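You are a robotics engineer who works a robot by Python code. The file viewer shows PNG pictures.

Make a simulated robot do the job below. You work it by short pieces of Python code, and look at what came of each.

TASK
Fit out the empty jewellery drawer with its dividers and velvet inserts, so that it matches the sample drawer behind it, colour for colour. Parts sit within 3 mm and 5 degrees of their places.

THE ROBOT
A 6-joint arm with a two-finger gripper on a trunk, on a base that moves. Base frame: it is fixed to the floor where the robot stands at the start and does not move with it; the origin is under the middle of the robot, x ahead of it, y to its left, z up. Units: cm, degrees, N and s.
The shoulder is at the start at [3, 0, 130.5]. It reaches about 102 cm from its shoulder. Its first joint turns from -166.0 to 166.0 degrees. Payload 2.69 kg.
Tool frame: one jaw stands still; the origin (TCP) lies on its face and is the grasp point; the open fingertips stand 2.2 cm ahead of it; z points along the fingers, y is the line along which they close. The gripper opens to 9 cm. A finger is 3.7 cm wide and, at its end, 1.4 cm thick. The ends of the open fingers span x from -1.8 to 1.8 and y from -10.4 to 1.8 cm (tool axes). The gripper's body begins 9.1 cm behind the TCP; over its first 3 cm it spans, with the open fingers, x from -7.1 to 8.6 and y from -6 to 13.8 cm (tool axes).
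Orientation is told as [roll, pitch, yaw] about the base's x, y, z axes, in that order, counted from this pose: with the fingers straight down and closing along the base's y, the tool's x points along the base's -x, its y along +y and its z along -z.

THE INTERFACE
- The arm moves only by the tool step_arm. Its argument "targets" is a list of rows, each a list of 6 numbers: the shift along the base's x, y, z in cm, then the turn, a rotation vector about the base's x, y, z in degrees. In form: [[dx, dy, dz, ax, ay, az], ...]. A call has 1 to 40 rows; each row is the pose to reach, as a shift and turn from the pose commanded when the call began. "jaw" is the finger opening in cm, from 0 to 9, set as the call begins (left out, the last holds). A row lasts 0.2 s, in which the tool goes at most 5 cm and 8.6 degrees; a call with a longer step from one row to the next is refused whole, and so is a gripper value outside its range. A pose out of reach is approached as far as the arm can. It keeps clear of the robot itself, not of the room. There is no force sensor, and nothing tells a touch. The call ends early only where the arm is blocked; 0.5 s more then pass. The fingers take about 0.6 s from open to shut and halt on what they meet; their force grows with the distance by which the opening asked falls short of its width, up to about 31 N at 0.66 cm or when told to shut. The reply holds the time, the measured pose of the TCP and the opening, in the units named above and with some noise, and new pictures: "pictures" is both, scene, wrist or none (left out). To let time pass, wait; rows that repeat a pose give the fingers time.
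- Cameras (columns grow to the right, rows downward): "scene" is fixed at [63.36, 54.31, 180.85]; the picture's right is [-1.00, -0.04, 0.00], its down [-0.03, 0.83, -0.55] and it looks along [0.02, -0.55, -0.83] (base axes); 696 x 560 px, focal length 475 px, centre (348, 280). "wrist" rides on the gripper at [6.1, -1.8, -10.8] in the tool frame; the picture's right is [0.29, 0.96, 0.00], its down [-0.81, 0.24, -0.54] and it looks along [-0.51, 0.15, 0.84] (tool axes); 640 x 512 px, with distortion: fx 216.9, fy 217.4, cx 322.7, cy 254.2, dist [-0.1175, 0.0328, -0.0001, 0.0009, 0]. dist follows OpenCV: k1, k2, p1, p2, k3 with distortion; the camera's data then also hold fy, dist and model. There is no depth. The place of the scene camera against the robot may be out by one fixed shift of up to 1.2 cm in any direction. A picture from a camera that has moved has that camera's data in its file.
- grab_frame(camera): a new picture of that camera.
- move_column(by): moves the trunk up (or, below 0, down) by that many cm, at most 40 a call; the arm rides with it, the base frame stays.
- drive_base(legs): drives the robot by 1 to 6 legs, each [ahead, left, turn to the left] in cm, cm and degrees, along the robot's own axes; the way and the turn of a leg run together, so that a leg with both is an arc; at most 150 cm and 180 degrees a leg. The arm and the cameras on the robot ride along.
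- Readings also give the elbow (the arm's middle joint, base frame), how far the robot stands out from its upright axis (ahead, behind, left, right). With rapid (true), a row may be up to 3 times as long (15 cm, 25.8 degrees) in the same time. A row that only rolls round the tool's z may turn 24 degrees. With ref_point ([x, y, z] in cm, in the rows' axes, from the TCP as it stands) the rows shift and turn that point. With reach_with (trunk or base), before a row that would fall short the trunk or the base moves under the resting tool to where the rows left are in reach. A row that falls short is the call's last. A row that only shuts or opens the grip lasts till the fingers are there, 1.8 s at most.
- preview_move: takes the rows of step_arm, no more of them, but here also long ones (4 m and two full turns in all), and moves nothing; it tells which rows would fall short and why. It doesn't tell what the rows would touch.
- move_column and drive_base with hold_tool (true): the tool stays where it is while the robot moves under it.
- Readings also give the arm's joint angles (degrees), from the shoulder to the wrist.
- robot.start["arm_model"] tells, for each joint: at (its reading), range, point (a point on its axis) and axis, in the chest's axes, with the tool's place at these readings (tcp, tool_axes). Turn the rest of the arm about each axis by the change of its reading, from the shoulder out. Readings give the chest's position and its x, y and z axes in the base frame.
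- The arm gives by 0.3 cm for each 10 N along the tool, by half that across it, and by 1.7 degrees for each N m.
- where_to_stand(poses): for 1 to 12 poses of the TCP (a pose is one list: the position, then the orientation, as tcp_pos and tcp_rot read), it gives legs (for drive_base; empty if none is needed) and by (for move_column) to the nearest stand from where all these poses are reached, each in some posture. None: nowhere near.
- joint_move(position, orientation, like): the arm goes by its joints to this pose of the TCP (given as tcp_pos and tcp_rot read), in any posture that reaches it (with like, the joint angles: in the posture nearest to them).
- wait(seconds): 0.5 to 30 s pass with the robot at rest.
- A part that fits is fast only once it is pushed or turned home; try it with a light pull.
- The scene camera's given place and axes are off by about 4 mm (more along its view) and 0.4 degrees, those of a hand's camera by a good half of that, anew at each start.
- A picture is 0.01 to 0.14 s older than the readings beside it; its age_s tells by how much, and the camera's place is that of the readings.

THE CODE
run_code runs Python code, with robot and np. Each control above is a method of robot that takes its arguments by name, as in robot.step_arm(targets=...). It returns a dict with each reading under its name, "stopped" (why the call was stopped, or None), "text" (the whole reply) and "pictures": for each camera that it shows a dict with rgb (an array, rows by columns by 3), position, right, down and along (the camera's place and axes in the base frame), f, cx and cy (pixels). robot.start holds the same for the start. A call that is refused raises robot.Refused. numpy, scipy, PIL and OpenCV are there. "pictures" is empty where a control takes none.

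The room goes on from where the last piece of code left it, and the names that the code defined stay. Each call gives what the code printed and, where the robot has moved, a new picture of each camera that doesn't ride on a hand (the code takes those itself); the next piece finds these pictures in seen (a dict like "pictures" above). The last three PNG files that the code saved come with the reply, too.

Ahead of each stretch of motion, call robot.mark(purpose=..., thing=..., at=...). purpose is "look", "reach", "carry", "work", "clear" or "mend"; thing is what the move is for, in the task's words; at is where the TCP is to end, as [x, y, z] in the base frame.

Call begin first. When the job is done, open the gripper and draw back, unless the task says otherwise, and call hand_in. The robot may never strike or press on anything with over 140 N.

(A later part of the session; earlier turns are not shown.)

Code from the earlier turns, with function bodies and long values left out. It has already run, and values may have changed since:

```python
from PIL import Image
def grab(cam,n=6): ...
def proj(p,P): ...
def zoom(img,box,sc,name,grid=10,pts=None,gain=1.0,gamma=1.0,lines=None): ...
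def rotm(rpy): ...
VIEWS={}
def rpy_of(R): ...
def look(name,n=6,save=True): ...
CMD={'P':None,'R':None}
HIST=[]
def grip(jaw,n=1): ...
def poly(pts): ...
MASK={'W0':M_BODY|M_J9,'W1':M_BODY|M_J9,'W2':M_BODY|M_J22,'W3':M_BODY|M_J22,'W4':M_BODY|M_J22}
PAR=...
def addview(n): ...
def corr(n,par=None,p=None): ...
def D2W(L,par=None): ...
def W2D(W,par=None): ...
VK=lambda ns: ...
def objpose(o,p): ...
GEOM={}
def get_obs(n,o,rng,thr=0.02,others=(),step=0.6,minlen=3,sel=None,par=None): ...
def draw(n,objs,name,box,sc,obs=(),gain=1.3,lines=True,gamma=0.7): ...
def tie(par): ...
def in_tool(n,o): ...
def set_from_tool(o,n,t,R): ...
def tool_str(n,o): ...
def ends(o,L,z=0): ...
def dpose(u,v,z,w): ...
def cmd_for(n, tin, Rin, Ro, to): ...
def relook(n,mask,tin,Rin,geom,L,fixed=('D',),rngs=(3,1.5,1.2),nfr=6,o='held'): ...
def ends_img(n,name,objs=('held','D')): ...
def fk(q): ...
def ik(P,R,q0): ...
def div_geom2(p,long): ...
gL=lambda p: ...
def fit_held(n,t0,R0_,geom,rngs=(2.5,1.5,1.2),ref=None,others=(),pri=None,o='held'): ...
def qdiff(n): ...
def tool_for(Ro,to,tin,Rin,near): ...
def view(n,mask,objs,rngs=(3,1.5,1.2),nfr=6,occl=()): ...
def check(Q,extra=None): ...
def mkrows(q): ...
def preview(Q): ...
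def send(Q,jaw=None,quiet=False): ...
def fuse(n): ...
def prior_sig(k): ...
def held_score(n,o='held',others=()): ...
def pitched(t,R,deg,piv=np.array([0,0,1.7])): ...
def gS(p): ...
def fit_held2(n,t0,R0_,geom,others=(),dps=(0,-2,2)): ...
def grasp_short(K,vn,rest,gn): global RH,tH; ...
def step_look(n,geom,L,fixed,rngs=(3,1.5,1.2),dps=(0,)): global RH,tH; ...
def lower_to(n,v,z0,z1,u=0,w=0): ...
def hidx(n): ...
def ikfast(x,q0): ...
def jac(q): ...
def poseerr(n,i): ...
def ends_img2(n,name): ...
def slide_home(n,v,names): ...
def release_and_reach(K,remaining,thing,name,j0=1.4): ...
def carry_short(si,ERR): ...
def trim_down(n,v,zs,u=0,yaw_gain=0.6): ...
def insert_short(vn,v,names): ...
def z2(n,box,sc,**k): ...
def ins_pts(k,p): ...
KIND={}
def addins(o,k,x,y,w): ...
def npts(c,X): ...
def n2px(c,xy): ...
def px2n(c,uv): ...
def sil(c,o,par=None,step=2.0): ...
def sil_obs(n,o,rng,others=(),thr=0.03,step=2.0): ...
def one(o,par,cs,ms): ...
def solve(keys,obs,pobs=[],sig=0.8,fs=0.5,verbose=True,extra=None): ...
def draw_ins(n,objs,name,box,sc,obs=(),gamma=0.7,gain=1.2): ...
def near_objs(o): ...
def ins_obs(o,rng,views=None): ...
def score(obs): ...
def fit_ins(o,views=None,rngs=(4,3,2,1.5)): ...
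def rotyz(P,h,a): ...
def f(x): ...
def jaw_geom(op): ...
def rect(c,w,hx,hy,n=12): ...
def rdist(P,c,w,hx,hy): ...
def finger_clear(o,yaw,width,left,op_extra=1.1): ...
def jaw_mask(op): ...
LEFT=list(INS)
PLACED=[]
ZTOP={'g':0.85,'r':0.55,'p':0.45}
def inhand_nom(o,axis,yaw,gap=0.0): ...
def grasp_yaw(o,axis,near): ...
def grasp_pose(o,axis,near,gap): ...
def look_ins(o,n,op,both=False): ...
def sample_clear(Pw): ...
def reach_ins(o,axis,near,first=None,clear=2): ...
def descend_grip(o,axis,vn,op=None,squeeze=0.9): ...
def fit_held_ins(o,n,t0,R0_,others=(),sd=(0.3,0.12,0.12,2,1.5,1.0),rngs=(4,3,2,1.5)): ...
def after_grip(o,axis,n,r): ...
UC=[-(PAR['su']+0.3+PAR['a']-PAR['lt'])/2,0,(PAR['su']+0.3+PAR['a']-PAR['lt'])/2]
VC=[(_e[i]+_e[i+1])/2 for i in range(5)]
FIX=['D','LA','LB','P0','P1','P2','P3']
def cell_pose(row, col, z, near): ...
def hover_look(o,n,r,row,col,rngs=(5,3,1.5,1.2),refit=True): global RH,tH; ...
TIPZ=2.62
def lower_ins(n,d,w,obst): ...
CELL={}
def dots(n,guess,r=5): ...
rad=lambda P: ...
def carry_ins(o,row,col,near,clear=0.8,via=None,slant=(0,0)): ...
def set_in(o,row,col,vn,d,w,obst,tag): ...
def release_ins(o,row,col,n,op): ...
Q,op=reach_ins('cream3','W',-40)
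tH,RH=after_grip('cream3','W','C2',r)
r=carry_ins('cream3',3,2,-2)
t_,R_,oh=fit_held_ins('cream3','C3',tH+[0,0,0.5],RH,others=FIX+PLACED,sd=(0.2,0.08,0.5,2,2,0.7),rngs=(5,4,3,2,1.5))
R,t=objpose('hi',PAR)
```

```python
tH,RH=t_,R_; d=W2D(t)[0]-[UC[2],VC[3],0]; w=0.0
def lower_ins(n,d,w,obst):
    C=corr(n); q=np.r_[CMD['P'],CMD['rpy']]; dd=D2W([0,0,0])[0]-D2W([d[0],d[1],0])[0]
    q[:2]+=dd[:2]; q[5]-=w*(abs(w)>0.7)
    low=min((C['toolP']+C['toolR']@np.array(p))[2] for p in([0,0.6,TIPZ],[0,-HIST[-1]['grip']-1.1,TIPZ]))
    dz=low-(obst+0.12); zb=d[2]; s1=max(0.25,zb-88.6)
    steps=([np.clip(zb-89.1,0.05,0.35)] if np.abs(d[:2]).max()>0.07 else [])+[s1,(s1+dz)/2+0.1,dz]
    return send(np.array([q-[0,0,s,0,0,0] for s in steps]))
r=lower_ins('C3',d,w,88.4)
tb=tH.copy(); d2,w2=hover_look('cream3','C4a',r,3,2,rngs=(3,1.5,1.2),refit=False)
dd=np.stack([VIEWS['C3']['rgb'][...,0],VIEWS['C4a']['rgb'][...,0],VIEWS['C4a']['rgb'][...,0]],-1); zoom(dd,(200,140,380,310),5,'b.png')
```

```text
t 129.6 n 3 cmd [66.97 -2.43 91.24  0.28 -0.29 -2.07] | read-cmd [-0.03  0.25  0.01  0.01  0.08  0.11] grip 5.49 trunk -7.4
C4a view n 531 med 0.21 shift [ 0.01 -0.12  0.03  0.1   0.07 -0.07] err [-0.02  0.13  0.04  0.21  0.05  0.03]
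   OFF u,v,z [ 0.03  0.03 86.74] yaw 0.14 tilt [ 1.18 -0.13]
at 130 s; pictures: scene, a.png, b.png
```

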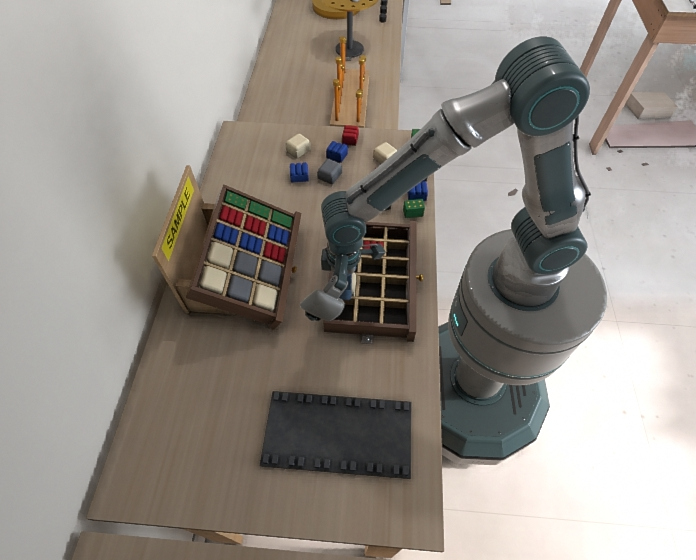

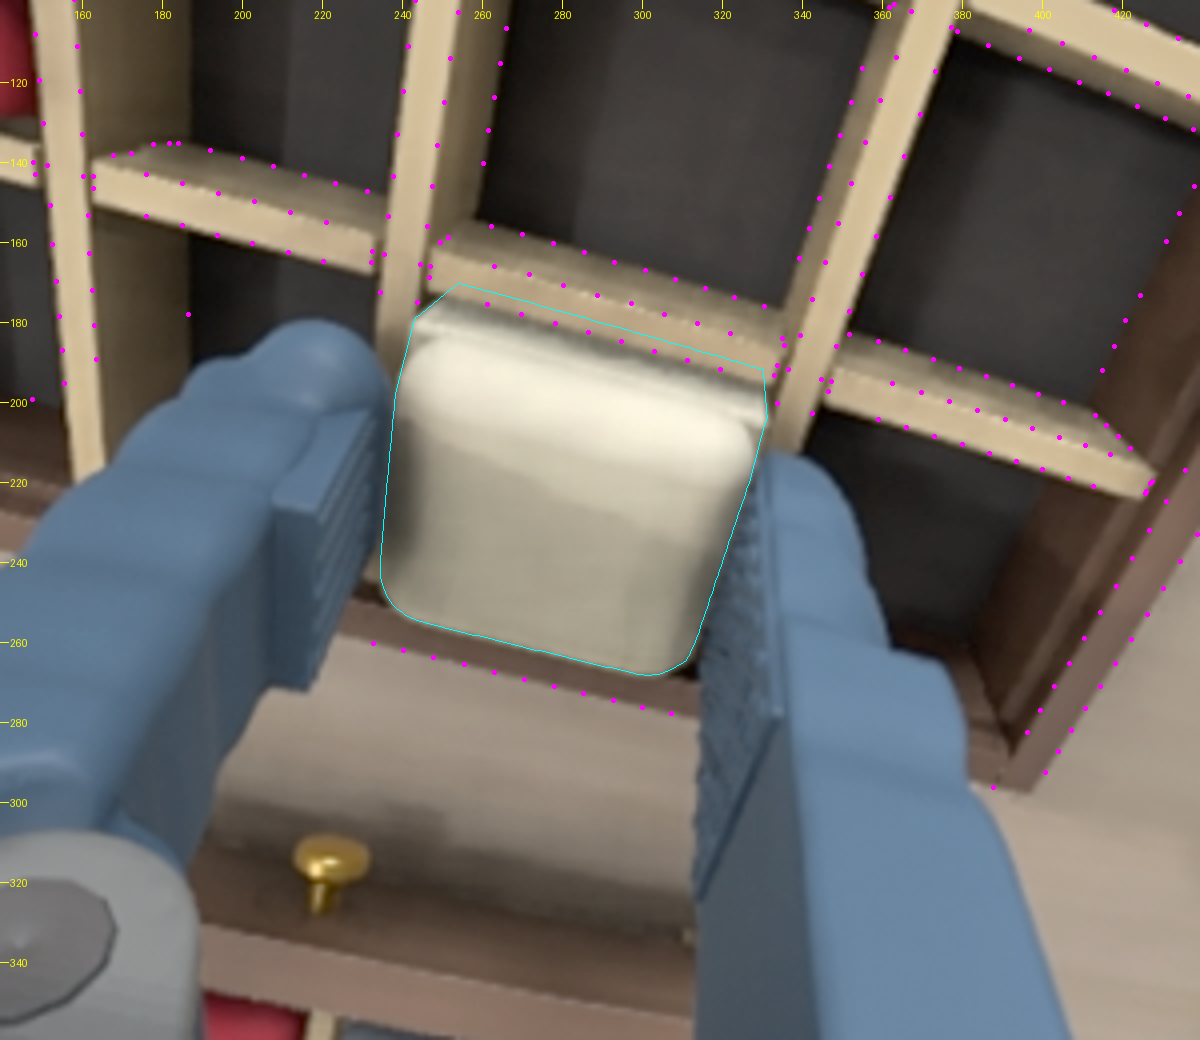

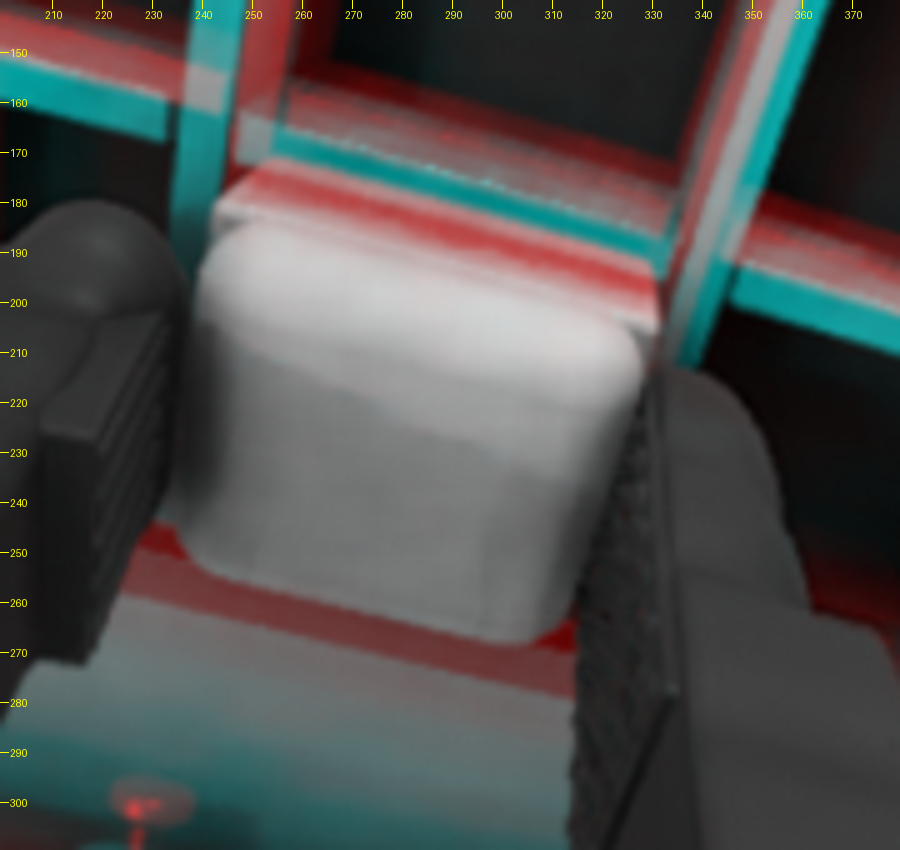

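```python
ZTOP.update(p=0.72,r=0.55)
release_ins('cream3',3,2,'C4b',6.2)
def hover_look(o,n,r,row,col,rngs=(5,3,1.5,1.2),refit=True,draw_=True):
    global tH,RH
    look(n,6,save=False); MASK[n]=jaw_mask(r['grip_width']); addview(n); fuse(n); KIND['hi']=KIND[o]; GEOM['hi']=GEOM[o]
    for rng in rngs:
        set_from_tool('hi',n,tH,RH)
        ob=[get_obs(n,f,rng,thr=0.012 if f=='D' else 0.04,others=FIX+PLACED+['hi']) for f in FIX]; SD=solve(VK([n]),ob,verbose=False)
    rr=np.concatenate([one(x,PAR,{},{}) for x in ob if x]); C=corr(n)
    print(n,'view n',len(rr),'med %.2f'%np.median(abs(rr)),'shift',np.array([PAR[k] for k in VK([n])]),'err',np.r_[C['toolP'],rpy_of(C['toolR'])]-HIST[-1]['cmd'])
    oh=[]; HOV['med']=np.median(abs(rr))
    if refit:
        best=None
        for dz in(0,0.35):
            t_,R_,o_=fit_held_ins(o,n,tH+[0,0,dz],RH,others=FIX+PLACED,sd=(0.12,0.08,0.15,1.5,1.5,0.7),rngs=(3,2,1.5)); s=score(o_)/o_[0]['tot']
            if best is None or s>best[0]: best=(s,t_,R_,o_)
            if s>0.6: break
        HOV['s'],tH,RH,oh=best
    set_from_tool('hi',n,tH,RH); R,t=objpose('hi',PAR); d=W2D(t)[0]-[UC[col],VC[row],0]; w=(PAR['hiw']-PAR['dth']+90)%180-90
    print('   OFF u,v,z',d,'yaw %.2f'%w,'tilt',np.degrees(R[:2,2]))
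    if draw_: draw_ins(n,['hi'],'a.png',(160,110,420,340),4,[x for x in ob+oh if x])
    return d,w
HOV={}
Q,op=reach_ins('red2','W',-70)
r=send(Q,jaw=op)
ob=look_ins('red2','R5',r['grip_width'])
```

```text
t 130.3 n 1 cmd [66.97 -2.43 91.24  0.28 -0.29 -2.07] | read-cmd [ 0.02  0.08  0.03 -0.02  0.09  0.06] grip 6.2 trunk -7.4
t 133.9 n 12 cmd [ 60.46 -42.12  92.9    0.6   -0.1  -70.27] | read-cmd [-0.23  0.09 -0.1   0.13  0.05  0.08] grip 5.41 trunk -7.4
red2 was [ 58.   -42.79 109.73] [(124, [57.95, -42.66, 106.69]), (121, [57.94, -42.64, 106.51]), (120, [57.95, -42.66, 106.89])] of 158
at 134 s; pictures: scene, b.png, a.png
```

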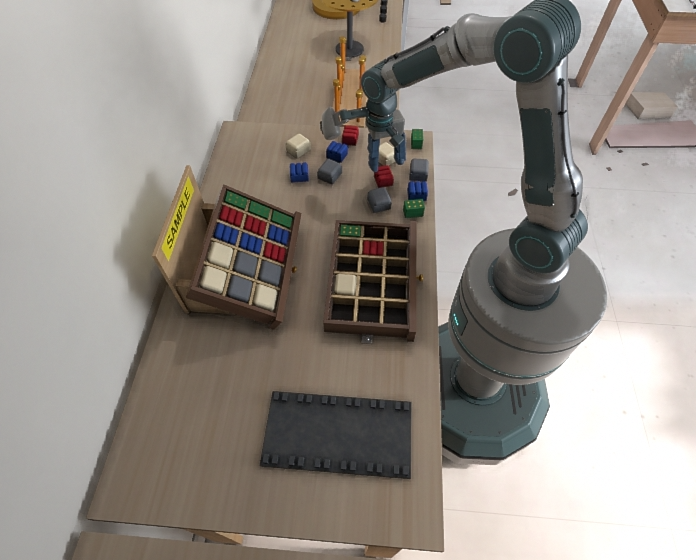

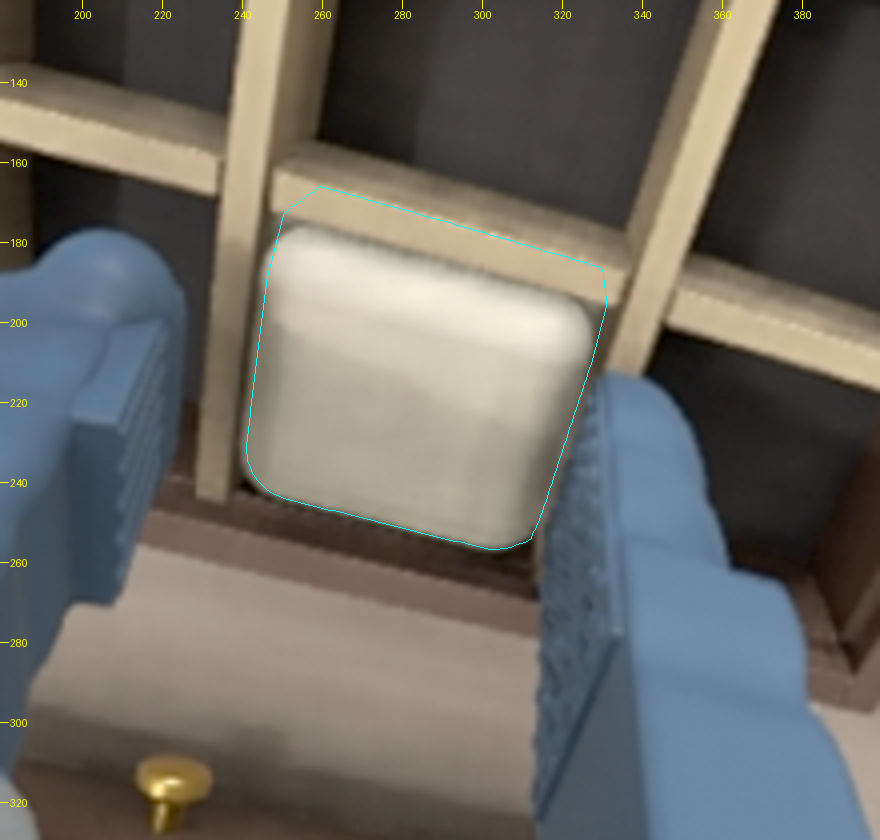

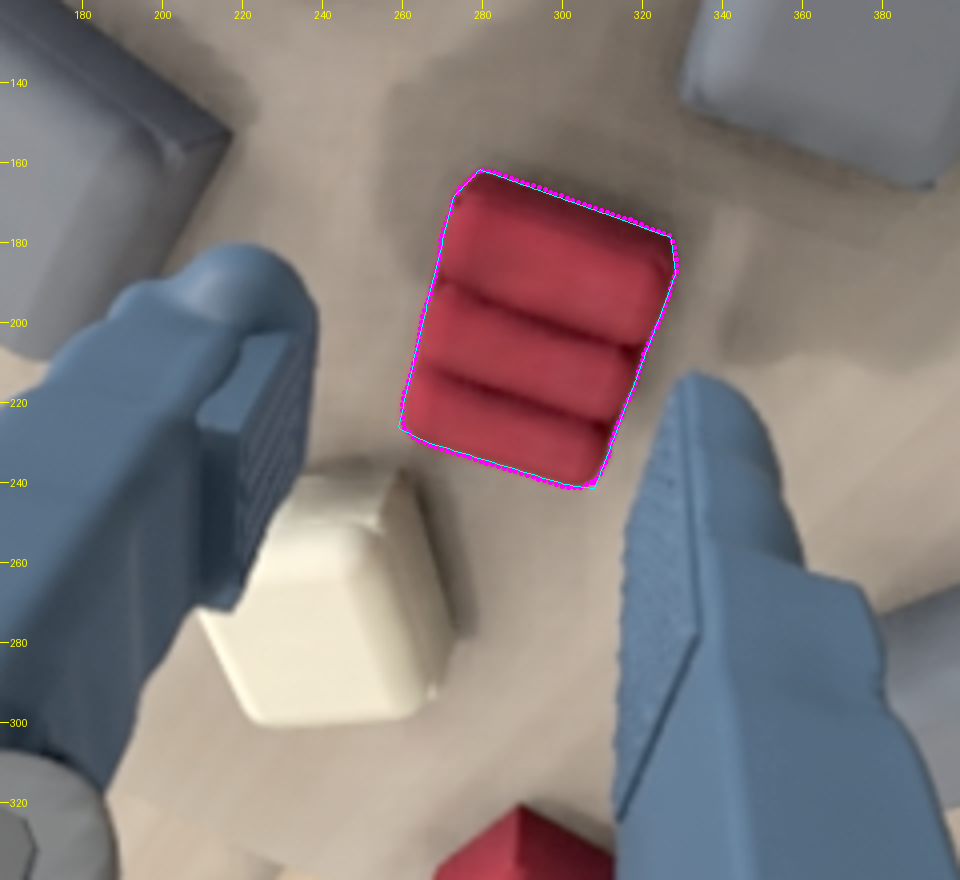

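```python
def cycle(o,axis,vn,row,col,near,obst,tag,**k):
    global tH,RH
    r=descend_grip(o,axis,vn)
    tH,RH=after_grip(o,axis,tag+'g',r)
    assert abs(r['grip_width']-PAR[KIND[o]+axis])<0.15,'width'
    r=carry_ins(o,row,col,near,**k); w0=r['grip_width']
    d,w=hover_look(o,tag+'h',r,row,col); Image.open('a.png').save('c.png')
    assert abs(w0-PAR[KIND[o]+axis])<0.15 and HOV['s']>0.45 and HOV['med']<0.35 and np.abs(d[:2]).max()<0.45 and abs(w)<2.5,'hover'
    r=lower_ins(tag+'h',d,w,obst)
    d2,w2=hover_look(o,tag+'i',r,row,col,rngs=(3,1.5,1.2),refit=False,draw_=False)
    ez=corr(tag+'i')['toolP'][2]-CMD['P'][2]-(corr(tag+'h')['toolP'][2]-HIST[-2]['cmd'][2])
    # has it shifted in the fingers? compare its top face in the two pictures
    c=corr(tag+'i'); R,t=objpose('hi',PAR); K=KIND[o]; top=np.array([[sx*(PAR[K+'L']/2-0.3),sy*(PAR[K+'W']/2-0.3),PAR[K+'H']-0.2] for sx,sy in((1,1),(1,-1),(-1,-1),(-1,1))])@R.T+t
    m=poly(proj(c,top).round())>0; A=VIEWS[tag+'h']['rgb'][m].astype(float); B=VIEWS[tag+'i']['rgb'][m].astype(float); cc=np.corrcoef(A.sum(1),B.sum(1))[0,1]
    print('   sink error %.2f'%ez,'top-face match %.2f'%cc)
    assert ez<0.2 and np.abs(d2[:2]).max()<0.25,'entry'
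    release_ins(o,row,col,tag+'r',r['grip_width']+0.75)
def next_ins(o,axis,near,n,both=False):
    Q,op=reach_ins(o,axis,near)
    r=send(Q,jaw=op); look_ins(o,n,r['grip_width'],both=both)
    print('   finger room',[(round(float(a),1),b) for a,b in finger_clear(o,grasp_yaw(o,axis,near),PAR[KIND[o]+axis],LEFT)])
cycle('red2','W','R5',1,2,-2,89.05,'R6')
next_ins('grey3','W',20,'Y1',both=True)
```

```text
t 135.0 n 3 cmd [ 60.35 -42.07  88.82   0.6    0.   -73.4 ] | read-cmd [-0.38 -0.06 -0.03  0.06  0.14  0.19] grip 5.41 trunk -7.4
t 135.5 n 1 cmd [ 60.35 -42.07  88.82   0.6    0.   -73.4 ] | read-cmd [-0.41 -0.04 -0.08 -0.01  0.18  0.18] grip 4.28 trunk -7.4
R6g held: t [ 0.03 -2.2   4.1 ] dt [ 0.03  0.01 -0.1 ] drot [-0.1   0.33  0.09] score 101/108 sd [0.04 0.03 0.07 0.58 1.03 1.19]
t 139.2 n 13 cmd [ 66.61 -14.24  93.57   0.5   -0.33  -1.83] | read-cmd [-0.13  0.12  0.02 -0.21  0.07 -0.02] grip 4.28 trunk -7.4
R6h view n 760 med 0.27 shift [ 0.05  0.01  0.03  0.08 -0.06  0.07] err [-0.08  0.12  0.05 -0.05 -0.04  0.05]
R6h held: t [ 0.08 -2.2   4.05] dt [ 0.06 -0.01 -0.06] drot [ 0.34  0.56 -0.11] score 96/109 sd [0.02 0.04 0.04 0.56 1.13 1.11]
   OFF u,v,z [ 0.02 -0.05 89.56] yaw 0.16 tilt [0.53 0.37]
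t 140.2 n 3 cmd [ 66.6  -14.18  91.78   0.5   -0.33  -1.83] | read-cmd [-0.19  0.   -0.03 -0.15  0.1  -0.05] grip 4.28 trunk -7.4
R6i view n 707 med 0.26 shift [ 0.02  0.03  0.03  0.02 -0.04  0.07] err [-0.17  0.03 -0.   -0.08 -0.07  0.03]
   OFF u,v,z [-0.08 -0.1  87.71] yaw 0.14 tilt [0.5 0.4]
   sink error -0.05 top-face match 1.00
t 141.0 n 1 cmd [ 66.6  -14.18  91.78   0.5   -0.33  -1.83] | read-cmd [-0.19 -0.01 -0.05 -0.21  0.12 -0.04] grip 4.98 trunk -7.4
t 143.3 n 7 cmd [ 58.09 -31.23  92.9    0.6   -0.1   19.85] | read-cmd [-0.12  0.14  0.08  0.15  0.12 -0.06] grip 6.58 trunk -7.4
grey3 was [ 59.07 -34.    19.85] [(133, [59.09, -33.91, 18.16]), (132, [59.09, -33.91, 19.25]), (113, [59.07, -33.92, 18.71]), (74, [59.45, -34.13, 109.38]), (74, [59.45, -34.12, 109.37]), (49, [59.93, -33.95, 110.4])] of 173
   finger room [(3.5, 'green2'), (6.9, 'blue3')]
at 143 s; pictures: scene, c.png, b.png, a.png
```

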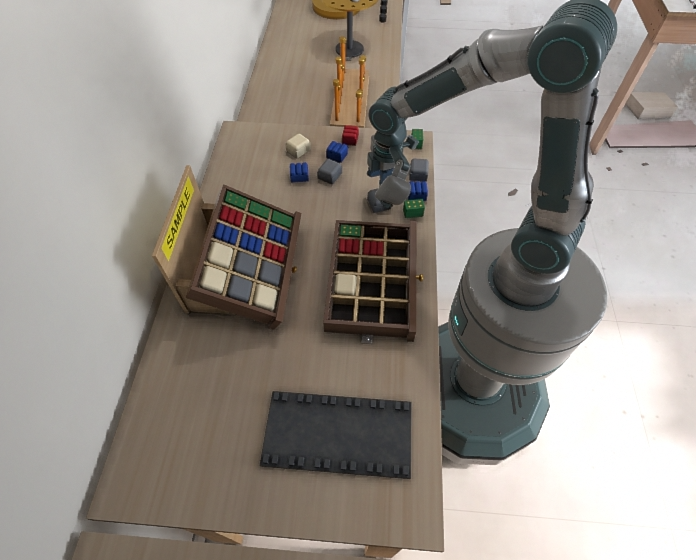

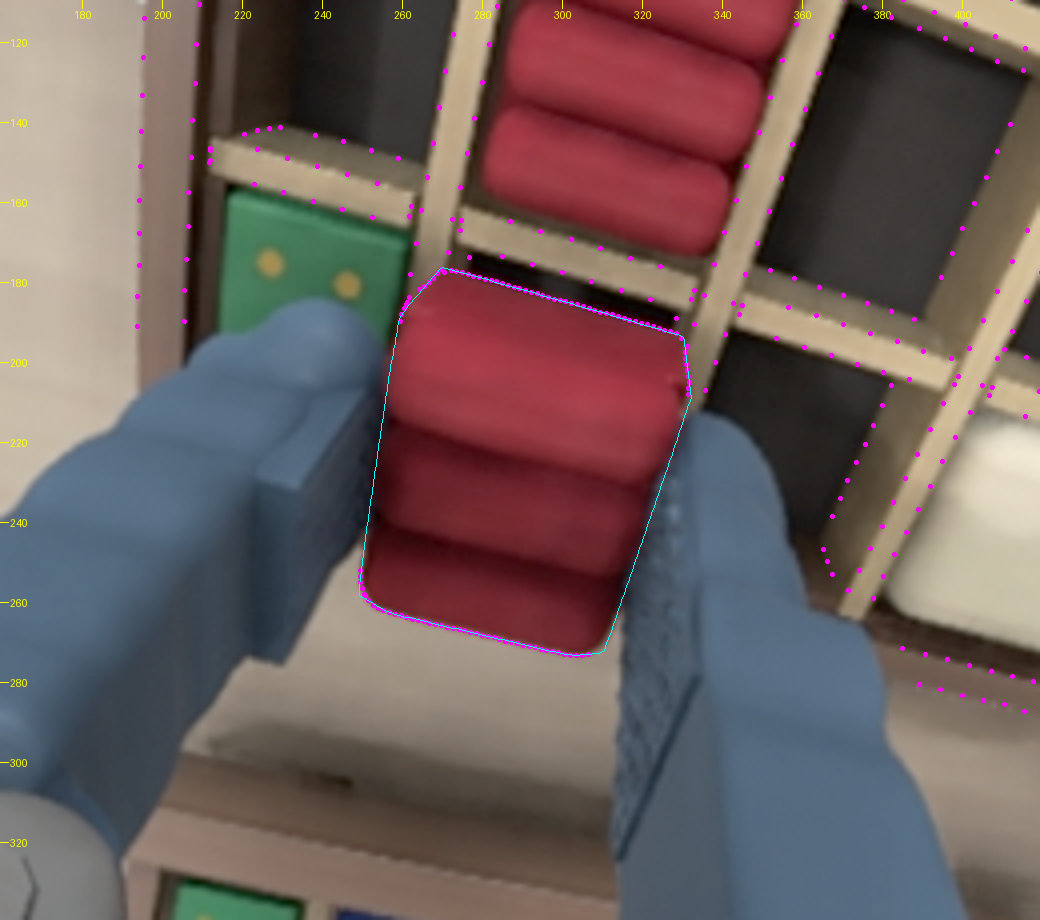

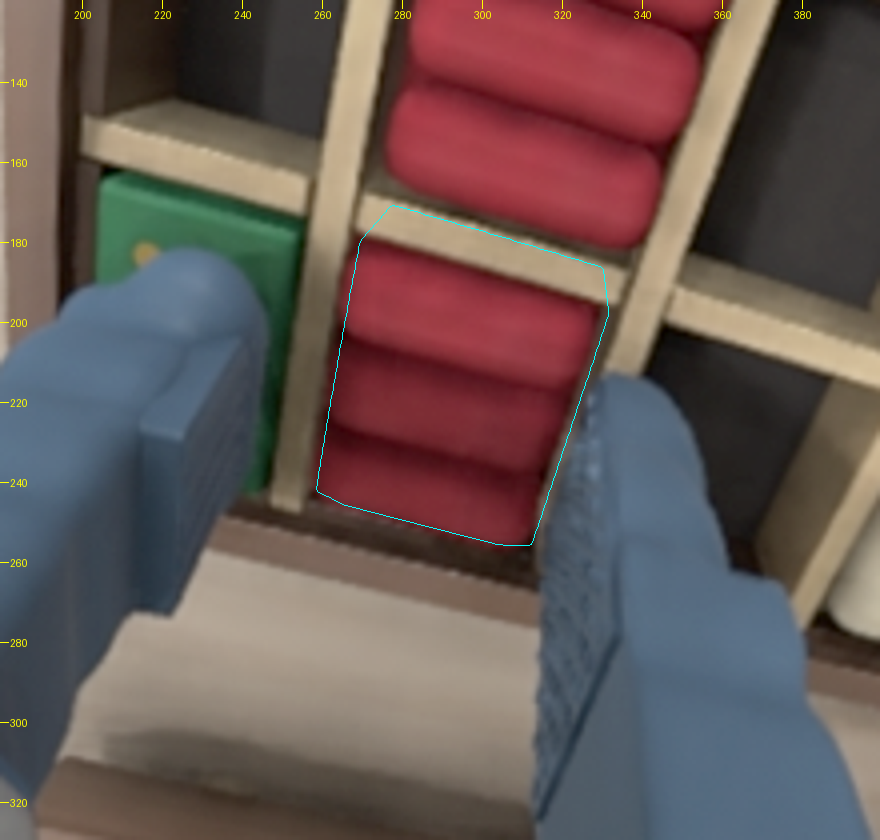

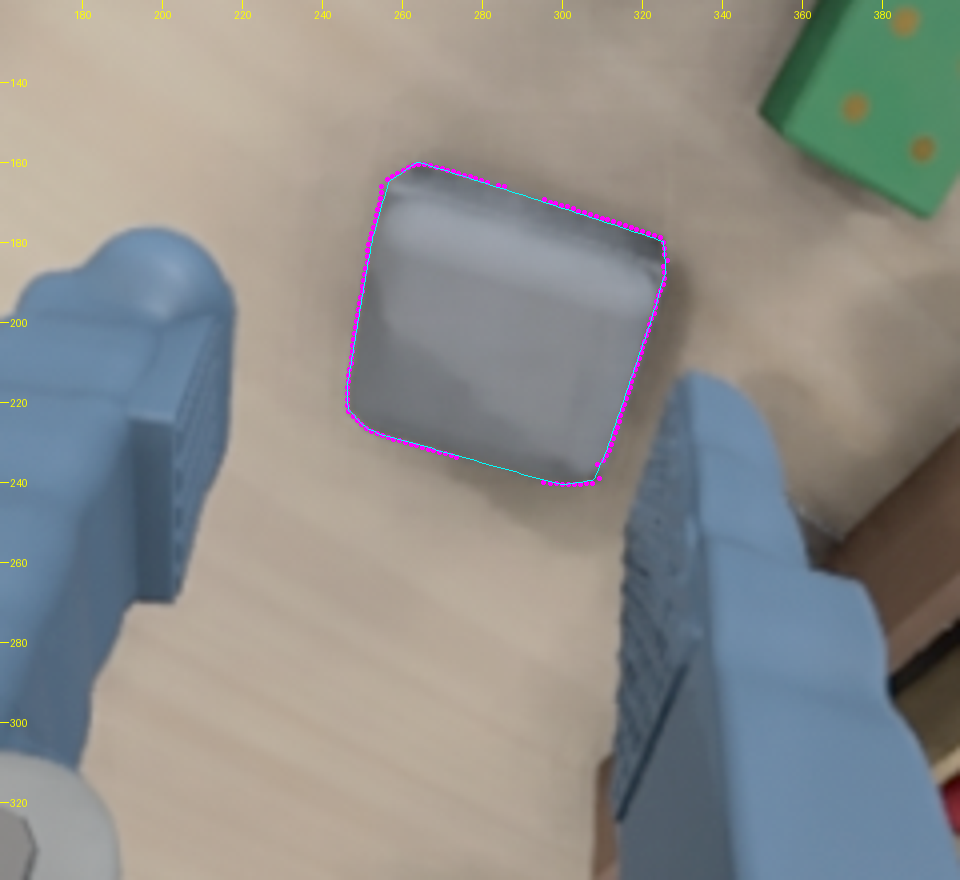

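```python
cycle('grey3','W','Y1',3,1,-2,88.42,'Y2')
next_ins('grey2','W',0,'Y3',both=True)
```

```text
t 144.3 n 3 cmd [ 58.21 -31.35  88.87   0.6    0.    18.22] | read-cmd [-0.05  0.26  0.01  0.25  0.16  0.22] grip 6.58 trunk -7.4
t 145.1 n 1 cmd [ 58.21 -31.35  88.87   0.6    0.    18.22] | read-cmd [ 0.04  0.28  0.08 -0.14  0.32  0.24] grip 5.47 trunk -7.4
Y2g held: t [ 0.14 -2.81  4.32] dt [ 0.14  0.01 -0.11] drot [-0.02  0.44 -0.11] score 114/134 sd [0.04 0.04 0.05 0.57 1.04 1.31]
t 148.3 n 11 cmd [61.25 -2.29 93.8   0.58 -0.44 -2.03] | read-cmd [-0.18  0.38  0.03  0.02 -0.14  0.02] grip 5.47 trunk -7.4
Y2h view n 622 med 0.26 shift [-0.07 -0.01  0.   -0.12  0.15 -0.01] err [-0.25  0.37  0.03  0.1  -0.17  0.01]
Y2h held: t [ 0.17 -2.82  4.3 ] dt [ 0.03 -0.   -0.03] drot [ 0.16  0.56 -0.14] score 114/136 sd [0.03 0.04 0.05 0.57 0.93 1.2 ]
   OFF u,v,z [-0.13  0.2  89.5 ] yaw 0.16 tilt [0.38 0.05]
t 149.5 n 4 cmd [61.37 -2.5  91.21  0.58 -0.44 -2.03] | read-cmd [-0.13  0.23  0.08  0.03 -0.09 -0.12] grip 5.47 trunk -7.4
Y2i view n 552 med 0.29 shift [-0.02 -0.02 -0.03 -0.09 -0.01  0.05] err [-0.14  0.2   0.05  0.05 -0.13 -0.07]
   OFF u,v,z [ 0.1  -0.17 86.93] yaw 0.07 tilt [0.43 0.09]
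   sink error 0.02 top-face match 0.97
t 150.5 n 1 cmd [61.37 -2.5  91.21  0.58 -0.44 -2.03] | read-cmd [-0.13  0.26  0.06  0.04 -0.08 -0.11] grip 6.2 trunk -7.4
t 154.3 n 13 cmd [ 48.22 -42.94  92.9    0.6   -0.1   -3.53] | read-cmd [-0.05  0.25  0.02  0.02 -0.01  0.08] grip 6.6 trunk -7.4
grey2 was [ 47.95 -45.89  -3.53] [(136, [47.99, -45.83, -3.49]), (132, [47.99, -45.84, -4.45]), (126, [47.99, -45.84, -4.04]), (72, [47.7, -46.12, 84.96]), (36, [47.76, -46.04, 81.56]), (35, [47.92, -45.8, 95.23])] of 174
   finger room [(0.9, 'blue3'), (3.8, 'cream2')]
at 154 s; pictures: scene, c.png, b.png, a.png
```

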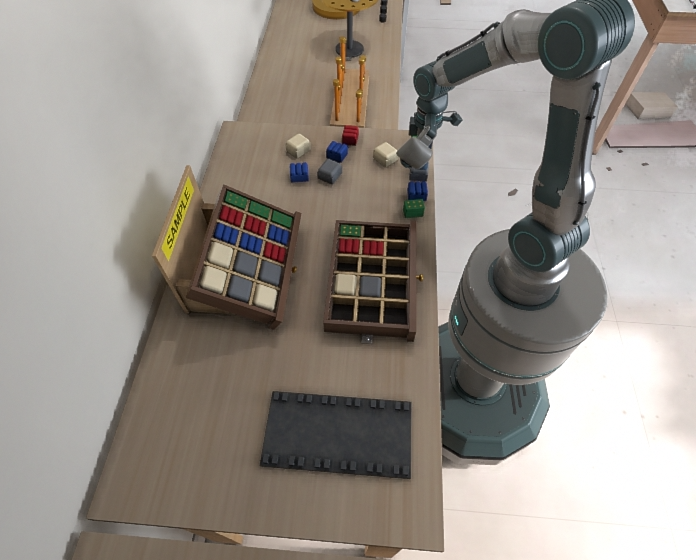

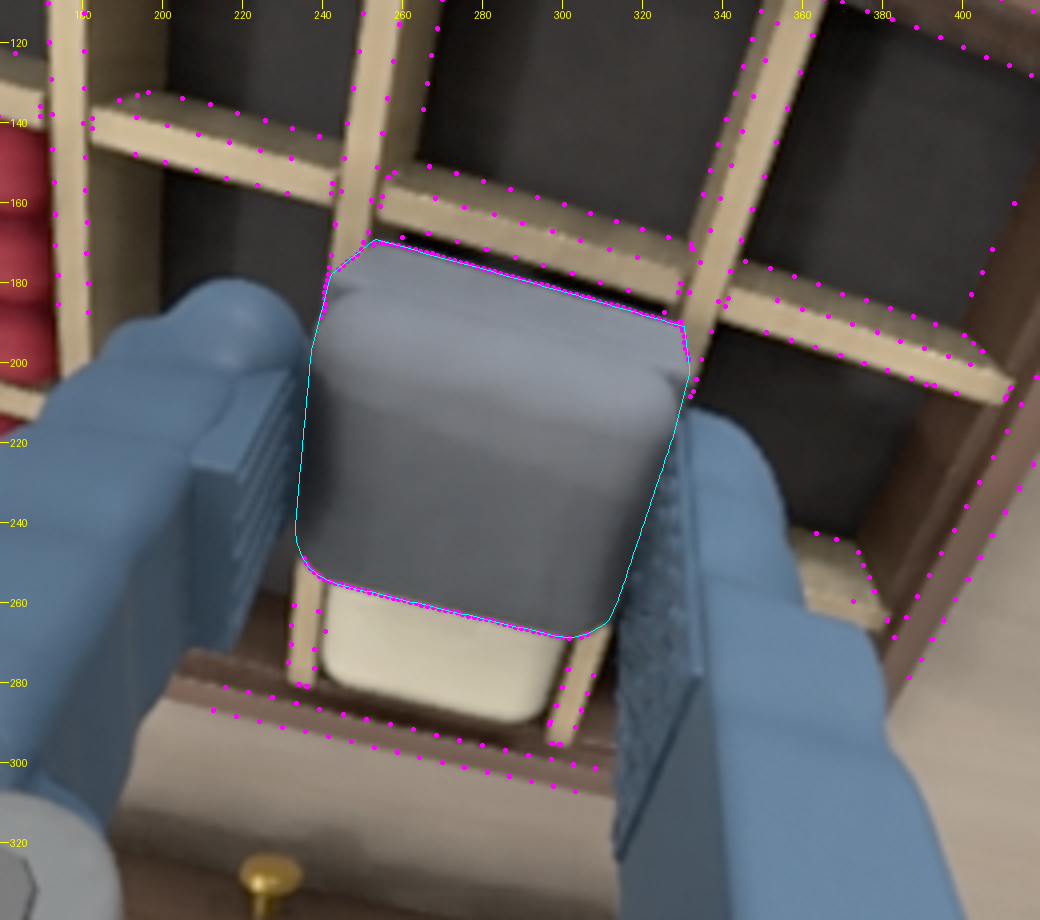

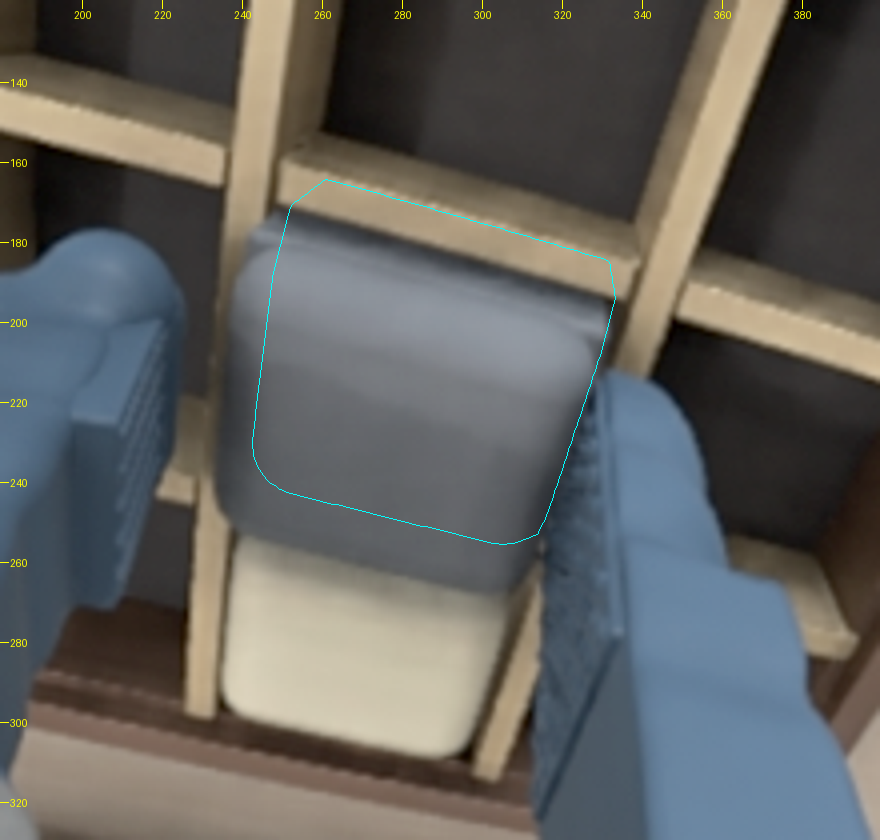

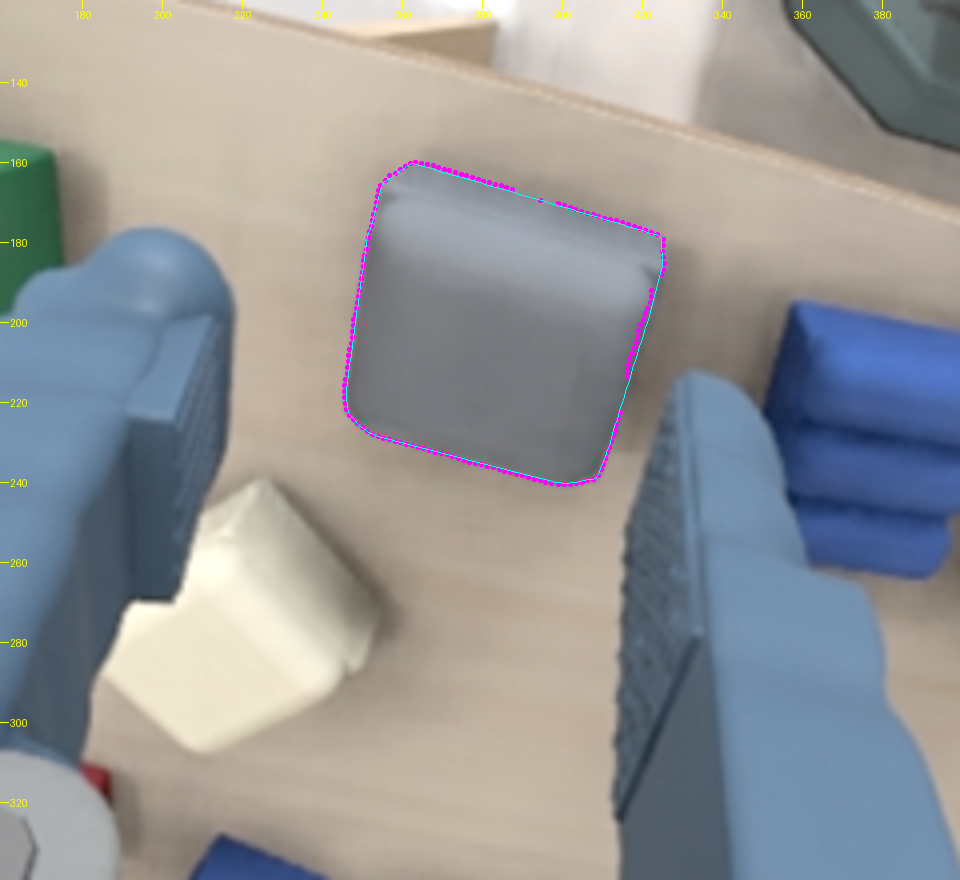

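```python
VIEWS['S3']=grab('scene',12)
draw_ins('S3',PLACED,'a.png',(315,210,425,340),9)
z2('S3',(315,210,425,340),9,gamma=0.7,gain=1.2).save('b.png')
draw('S3',FIX,'c.png',(315,210,425,340),9)
```

```text
at 154 s; pictures: a.png, b.png, c.png
```

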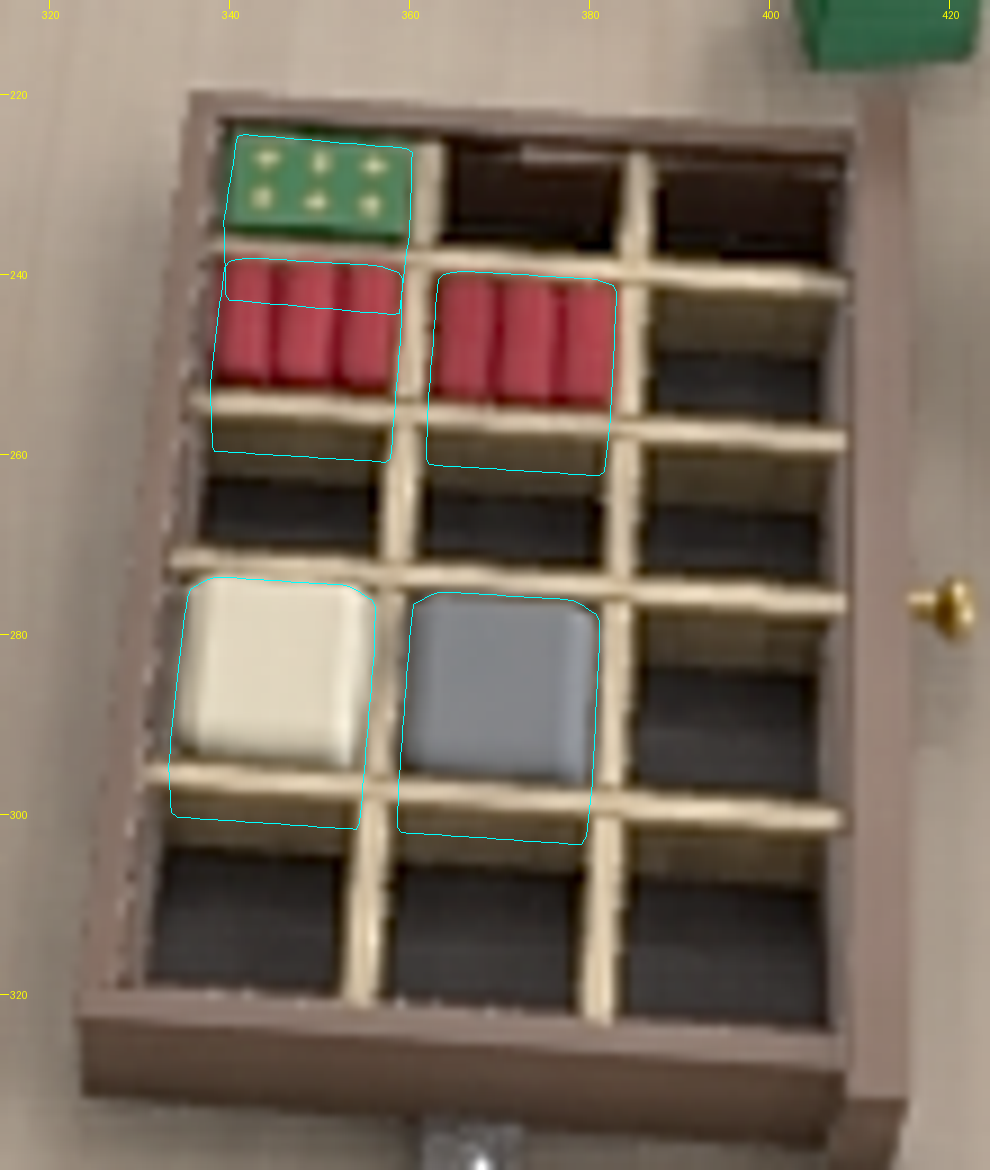

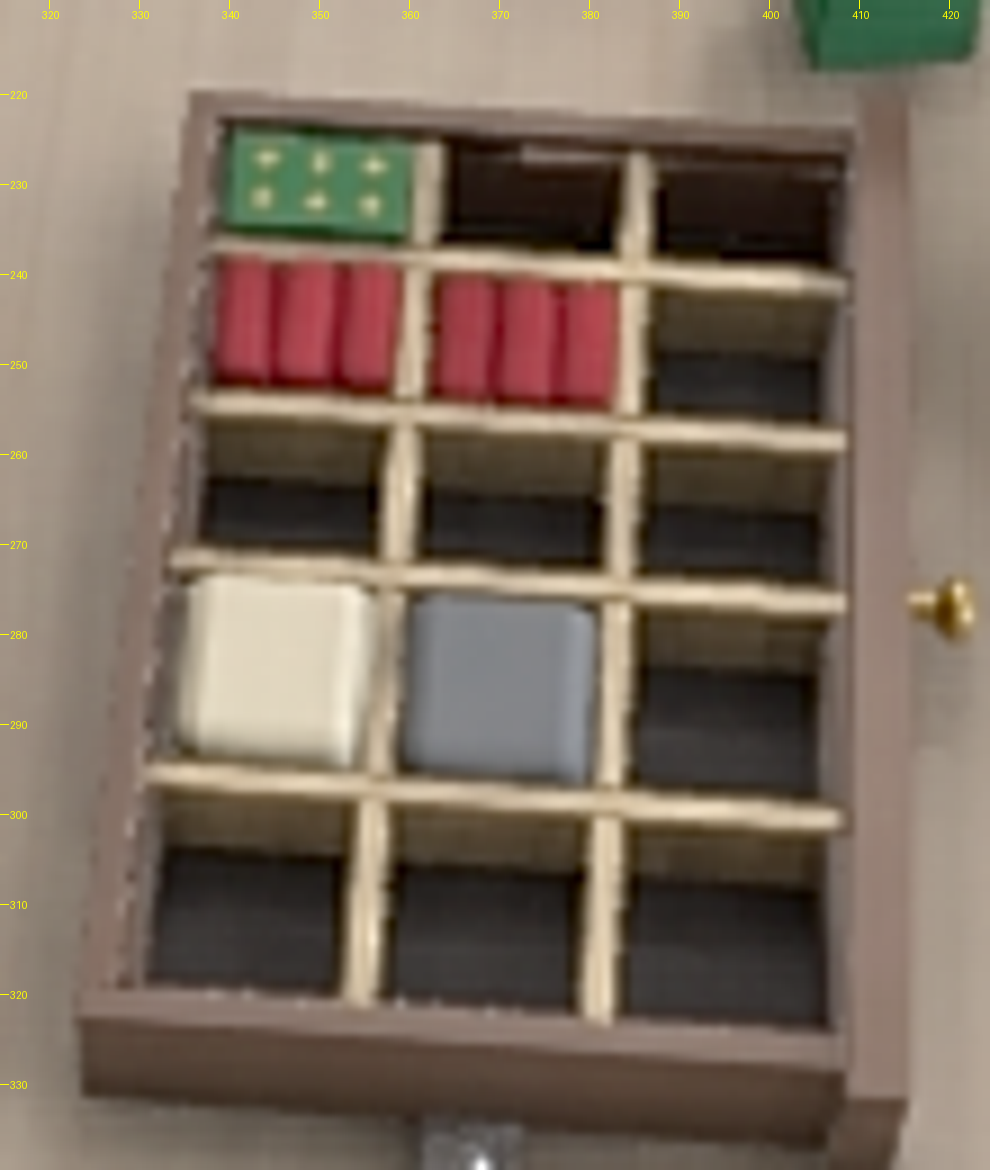

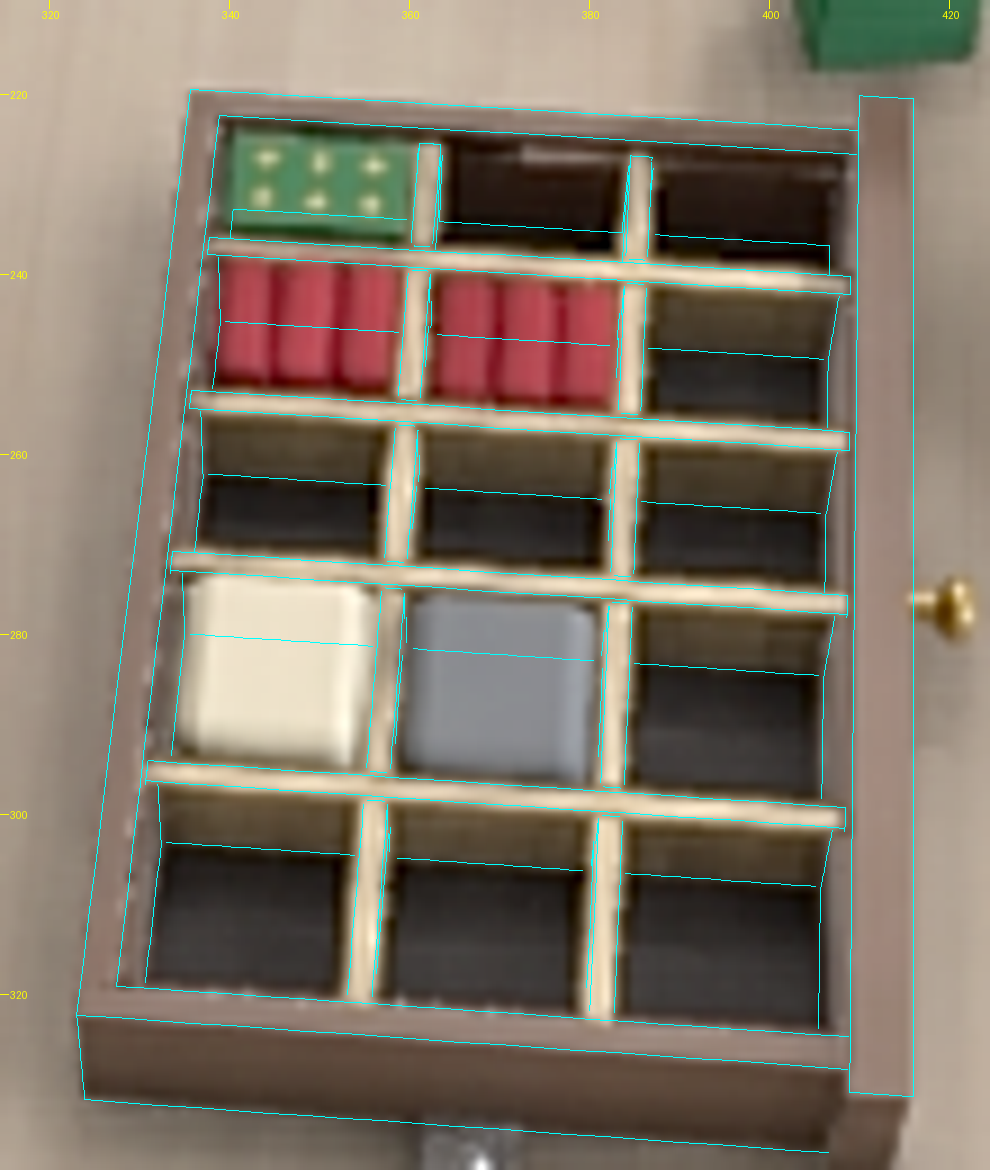

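```python
def lower_ins(n,d,w,obst):
    C=corr(n); q=np.r_[CMD['P'],CMD['rpy']]; dd=D2W([0,0,0])[0]-D2W([d[0],d[1],0])[0]
    q[:2]+=0.7*dd[:2]+0.03*C['toolR'][:2,1]; q[5]-=w*(abs(w)>0.7)
    low=min((C['toolP']+C['toolR']@np.array(p))[2] for p in([0,0.6,TIPZ],[0,-HIST[-1]['grip']-1.1,TIPZ]))
    dz=low-(obst+0.12); zb=d[2]; s1=max(0.25,zb-88.6)
    steps=([np.clip(zb-89.1,0.05,0.35)] if np.abs(d[:2]).max()>0.07 else [])+[s1,(s1+dz)/2+0.1,dz]
    return send(np.array([q-[0,0,s,0,0,0] for s in steps]))
def release_ins(o,row,col,n,op,side=0.0):
    robot.mark(purpose='clear',thing=o[:-1]+' velvet insert',at=[float(x) for x in CMD['P']])
    if side<-0.1:
        q=np.r_[CMD['P'],CMD['rpy']]; q2=q.copy(); q2[:3]+=rotm(q[3:])[:,1]*0.25; r=send(np.array([q,q2]),jaw=op+0.25)
    else: r=grip(op)
    P=D2W([UC[col],VC[row],PAR['zf']])[0]; PAR.update({o+'x':P[0],o+'y':P[1],o+'z':P[2],o+'w':PAR['dth'],o+'r':0,o+'p':0}); PLACED.append(o); CELL[o]=(row,col)
    look(n,6,save=False); MASK[n]=jaw_mask(r['grip_width']); addview(n); fuse(n)
    for rng in (3,1.5,1.2):
        ob=[get_obs(n,f,rng,thr=0.012 if f=='D' else 0.04,others=FIX+PLACED) for f in FIX]; solve(VK([n]),ob,verbose=False)
    draw_ins(n,[o],'b.png',(180,120,400,330),4); return r
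def cycle(o,axis,vn,row,col,near,obst,tag,**k):
    global tH,RH
    r=descend_grip(o,axis,vn)
    tH,RH=after_grip(o,axis,tag+'g',r)
    assert abs(r['grip_width']-PAR[KIND[o]+axis])<0.15,'width'
    r=carry_ins(o,row,col,near,**k); w0=r['grip_width']
    d,w=hover_look(o,tag+'h',r,row,col); Image.open('a.png').save('c.png')
    assert abs(w0-PAR[KIND[o]+axis])<0.15 and HOV['s']>0.45 and HOV['med']<0.4 and np.abs(d[:2]).max()<0.45 and abs(w)<2.5,'hover'
    finish(o,row,col,obst,tag,d,w)
def finish(o,row,col,obst,tag,d,w):
    r=lower_ins(tag+'h',d,w,obst)
    d2,w2=hover_look(o,tag+'i',r,row,col,rngs=(3,1.5,1.2),refit=False,draw_=False)
    ez=corr(tag+'i')['toolP'][2]-CMD['P'][2]-(corr(tag+'h')['toolP'][2]-HIST[-2]['cmd'][2])
    c=corr(tag+'i'); R,t=objpose('hi',PAR); K=KIND[o]; top=np.array([[sx*(PAR[K+'L']/2-0.3),sy*(PAR[K+'W']/2-0.3),PAR[K+'H']-0.2] for sx,sy in((1,1),(1,-1),(-1,-1),(-1,1))])@R.T+t
    m=poly(proj(c,top).round())>0; A=VIEWS[tag+'h']['rgb'][m].astype(float); B=VIEWS[tag+'i']['rgb'][m].astype(float); cc=np.corrcoef(A.sum(1),B.sum(1))[0,1]
    side=(D2W([d2[0],d2[1],0])[0]-D2W([0,0,0])[0])@c['toolR'][:,1]
    print('   sink error %.2f'%ez,'top-face match %.2f'%cc,'side %.2f'%side)
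    assert ez<0.2 and np.abs(d2[:2]).max()<0.25,'entry'
    release_ins(o,row,col,tag+'r',r['grip_width']+0.75,side)
ERRD=np.array([-0.15,0.2,0.02,0,0,0])
cycle('grey2','W','Y3',3,0,-2,88.42,'Y4')
```

```text
t 155.3 n 3 cmd [ 48.2  -43.13  88.97   0.6    0.    -3.56] | read-cmd [-0.19  0.08 -0.01  0.04 -0.08  0.11] grip 6.6 trunk -7.4
t 156.1 n 1 cmd [ 48.2  -43.13  88.97   0.6    0.    -3.56] | read-cmd [-0.23  0.08 -0.04  0.06 -0.06  0.11] grip 5.48 trunk -7.4
Y4g held: t [-0.11 -2.8   4.32] dt [-0.11  0.02 -0.08] drot [ 0.   -0.01 -0.01] score 98/132 sd [0.04 0.04 0.04 0.62 1.01 1.26]
t 159.8 n 13 cmd [55.16 -2.13 94.17  0.6   0.01 -1.92] | read-cmd [-0.21 -0.03  0.08 -0.25  0.15 -0.12] grip 5.48 trunk -7.4
Y4h view n 439 med 0.33 shift [ 0.08 -0.   -0.05  0.04  0.1  -0.  ] err [-0.13 -0.04  0.03 -0.17  0.12 -0.13]
Y4h held: t [-0.08 -2.81  4.29] dt [ 0.03 -0.01 -0.02] drot [-0.09  0.45  0.16] score 113/132 sd [0.03 0.04 0.05 0.57 0.87 1.14]
   OFF u,v,z [-0.01 -0.26 89.89] yaw -0.28 tilt [0.58 0.05]
t 161.1 n 4 cmd [55.18 -1.92 91.18  0.6   0.01 -1.92] | read-cmd [-0.25  0.16 -0.04 -0.28  0.24 -0.14] grip 5.48 trunk -7.4
Y4i view n 382 med 0.33 shift [ 0.08 -0.06  0.02 -0.01 -0.03 -0.03] err [-0.16  0.11 -0.02 -0.16  0.18 -0.17]
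   OFF u,v,z [-0.05  0.09 86.85] yaw -0.32 tilt [0.63 0.05]
   sink error -0.04 top-face match 0.98 side 0.09
t 161.8 n 1 cmd [55.18 -1.92 91.18  0.6   0.01 -1.92] | read-cmd [-0.24  0.15 -0.04 -0.31  0.26 -0.1 ] grip 6.21 trunk -7.4
at 162 s; pictures: scene, a.png, c.png, b.png
```

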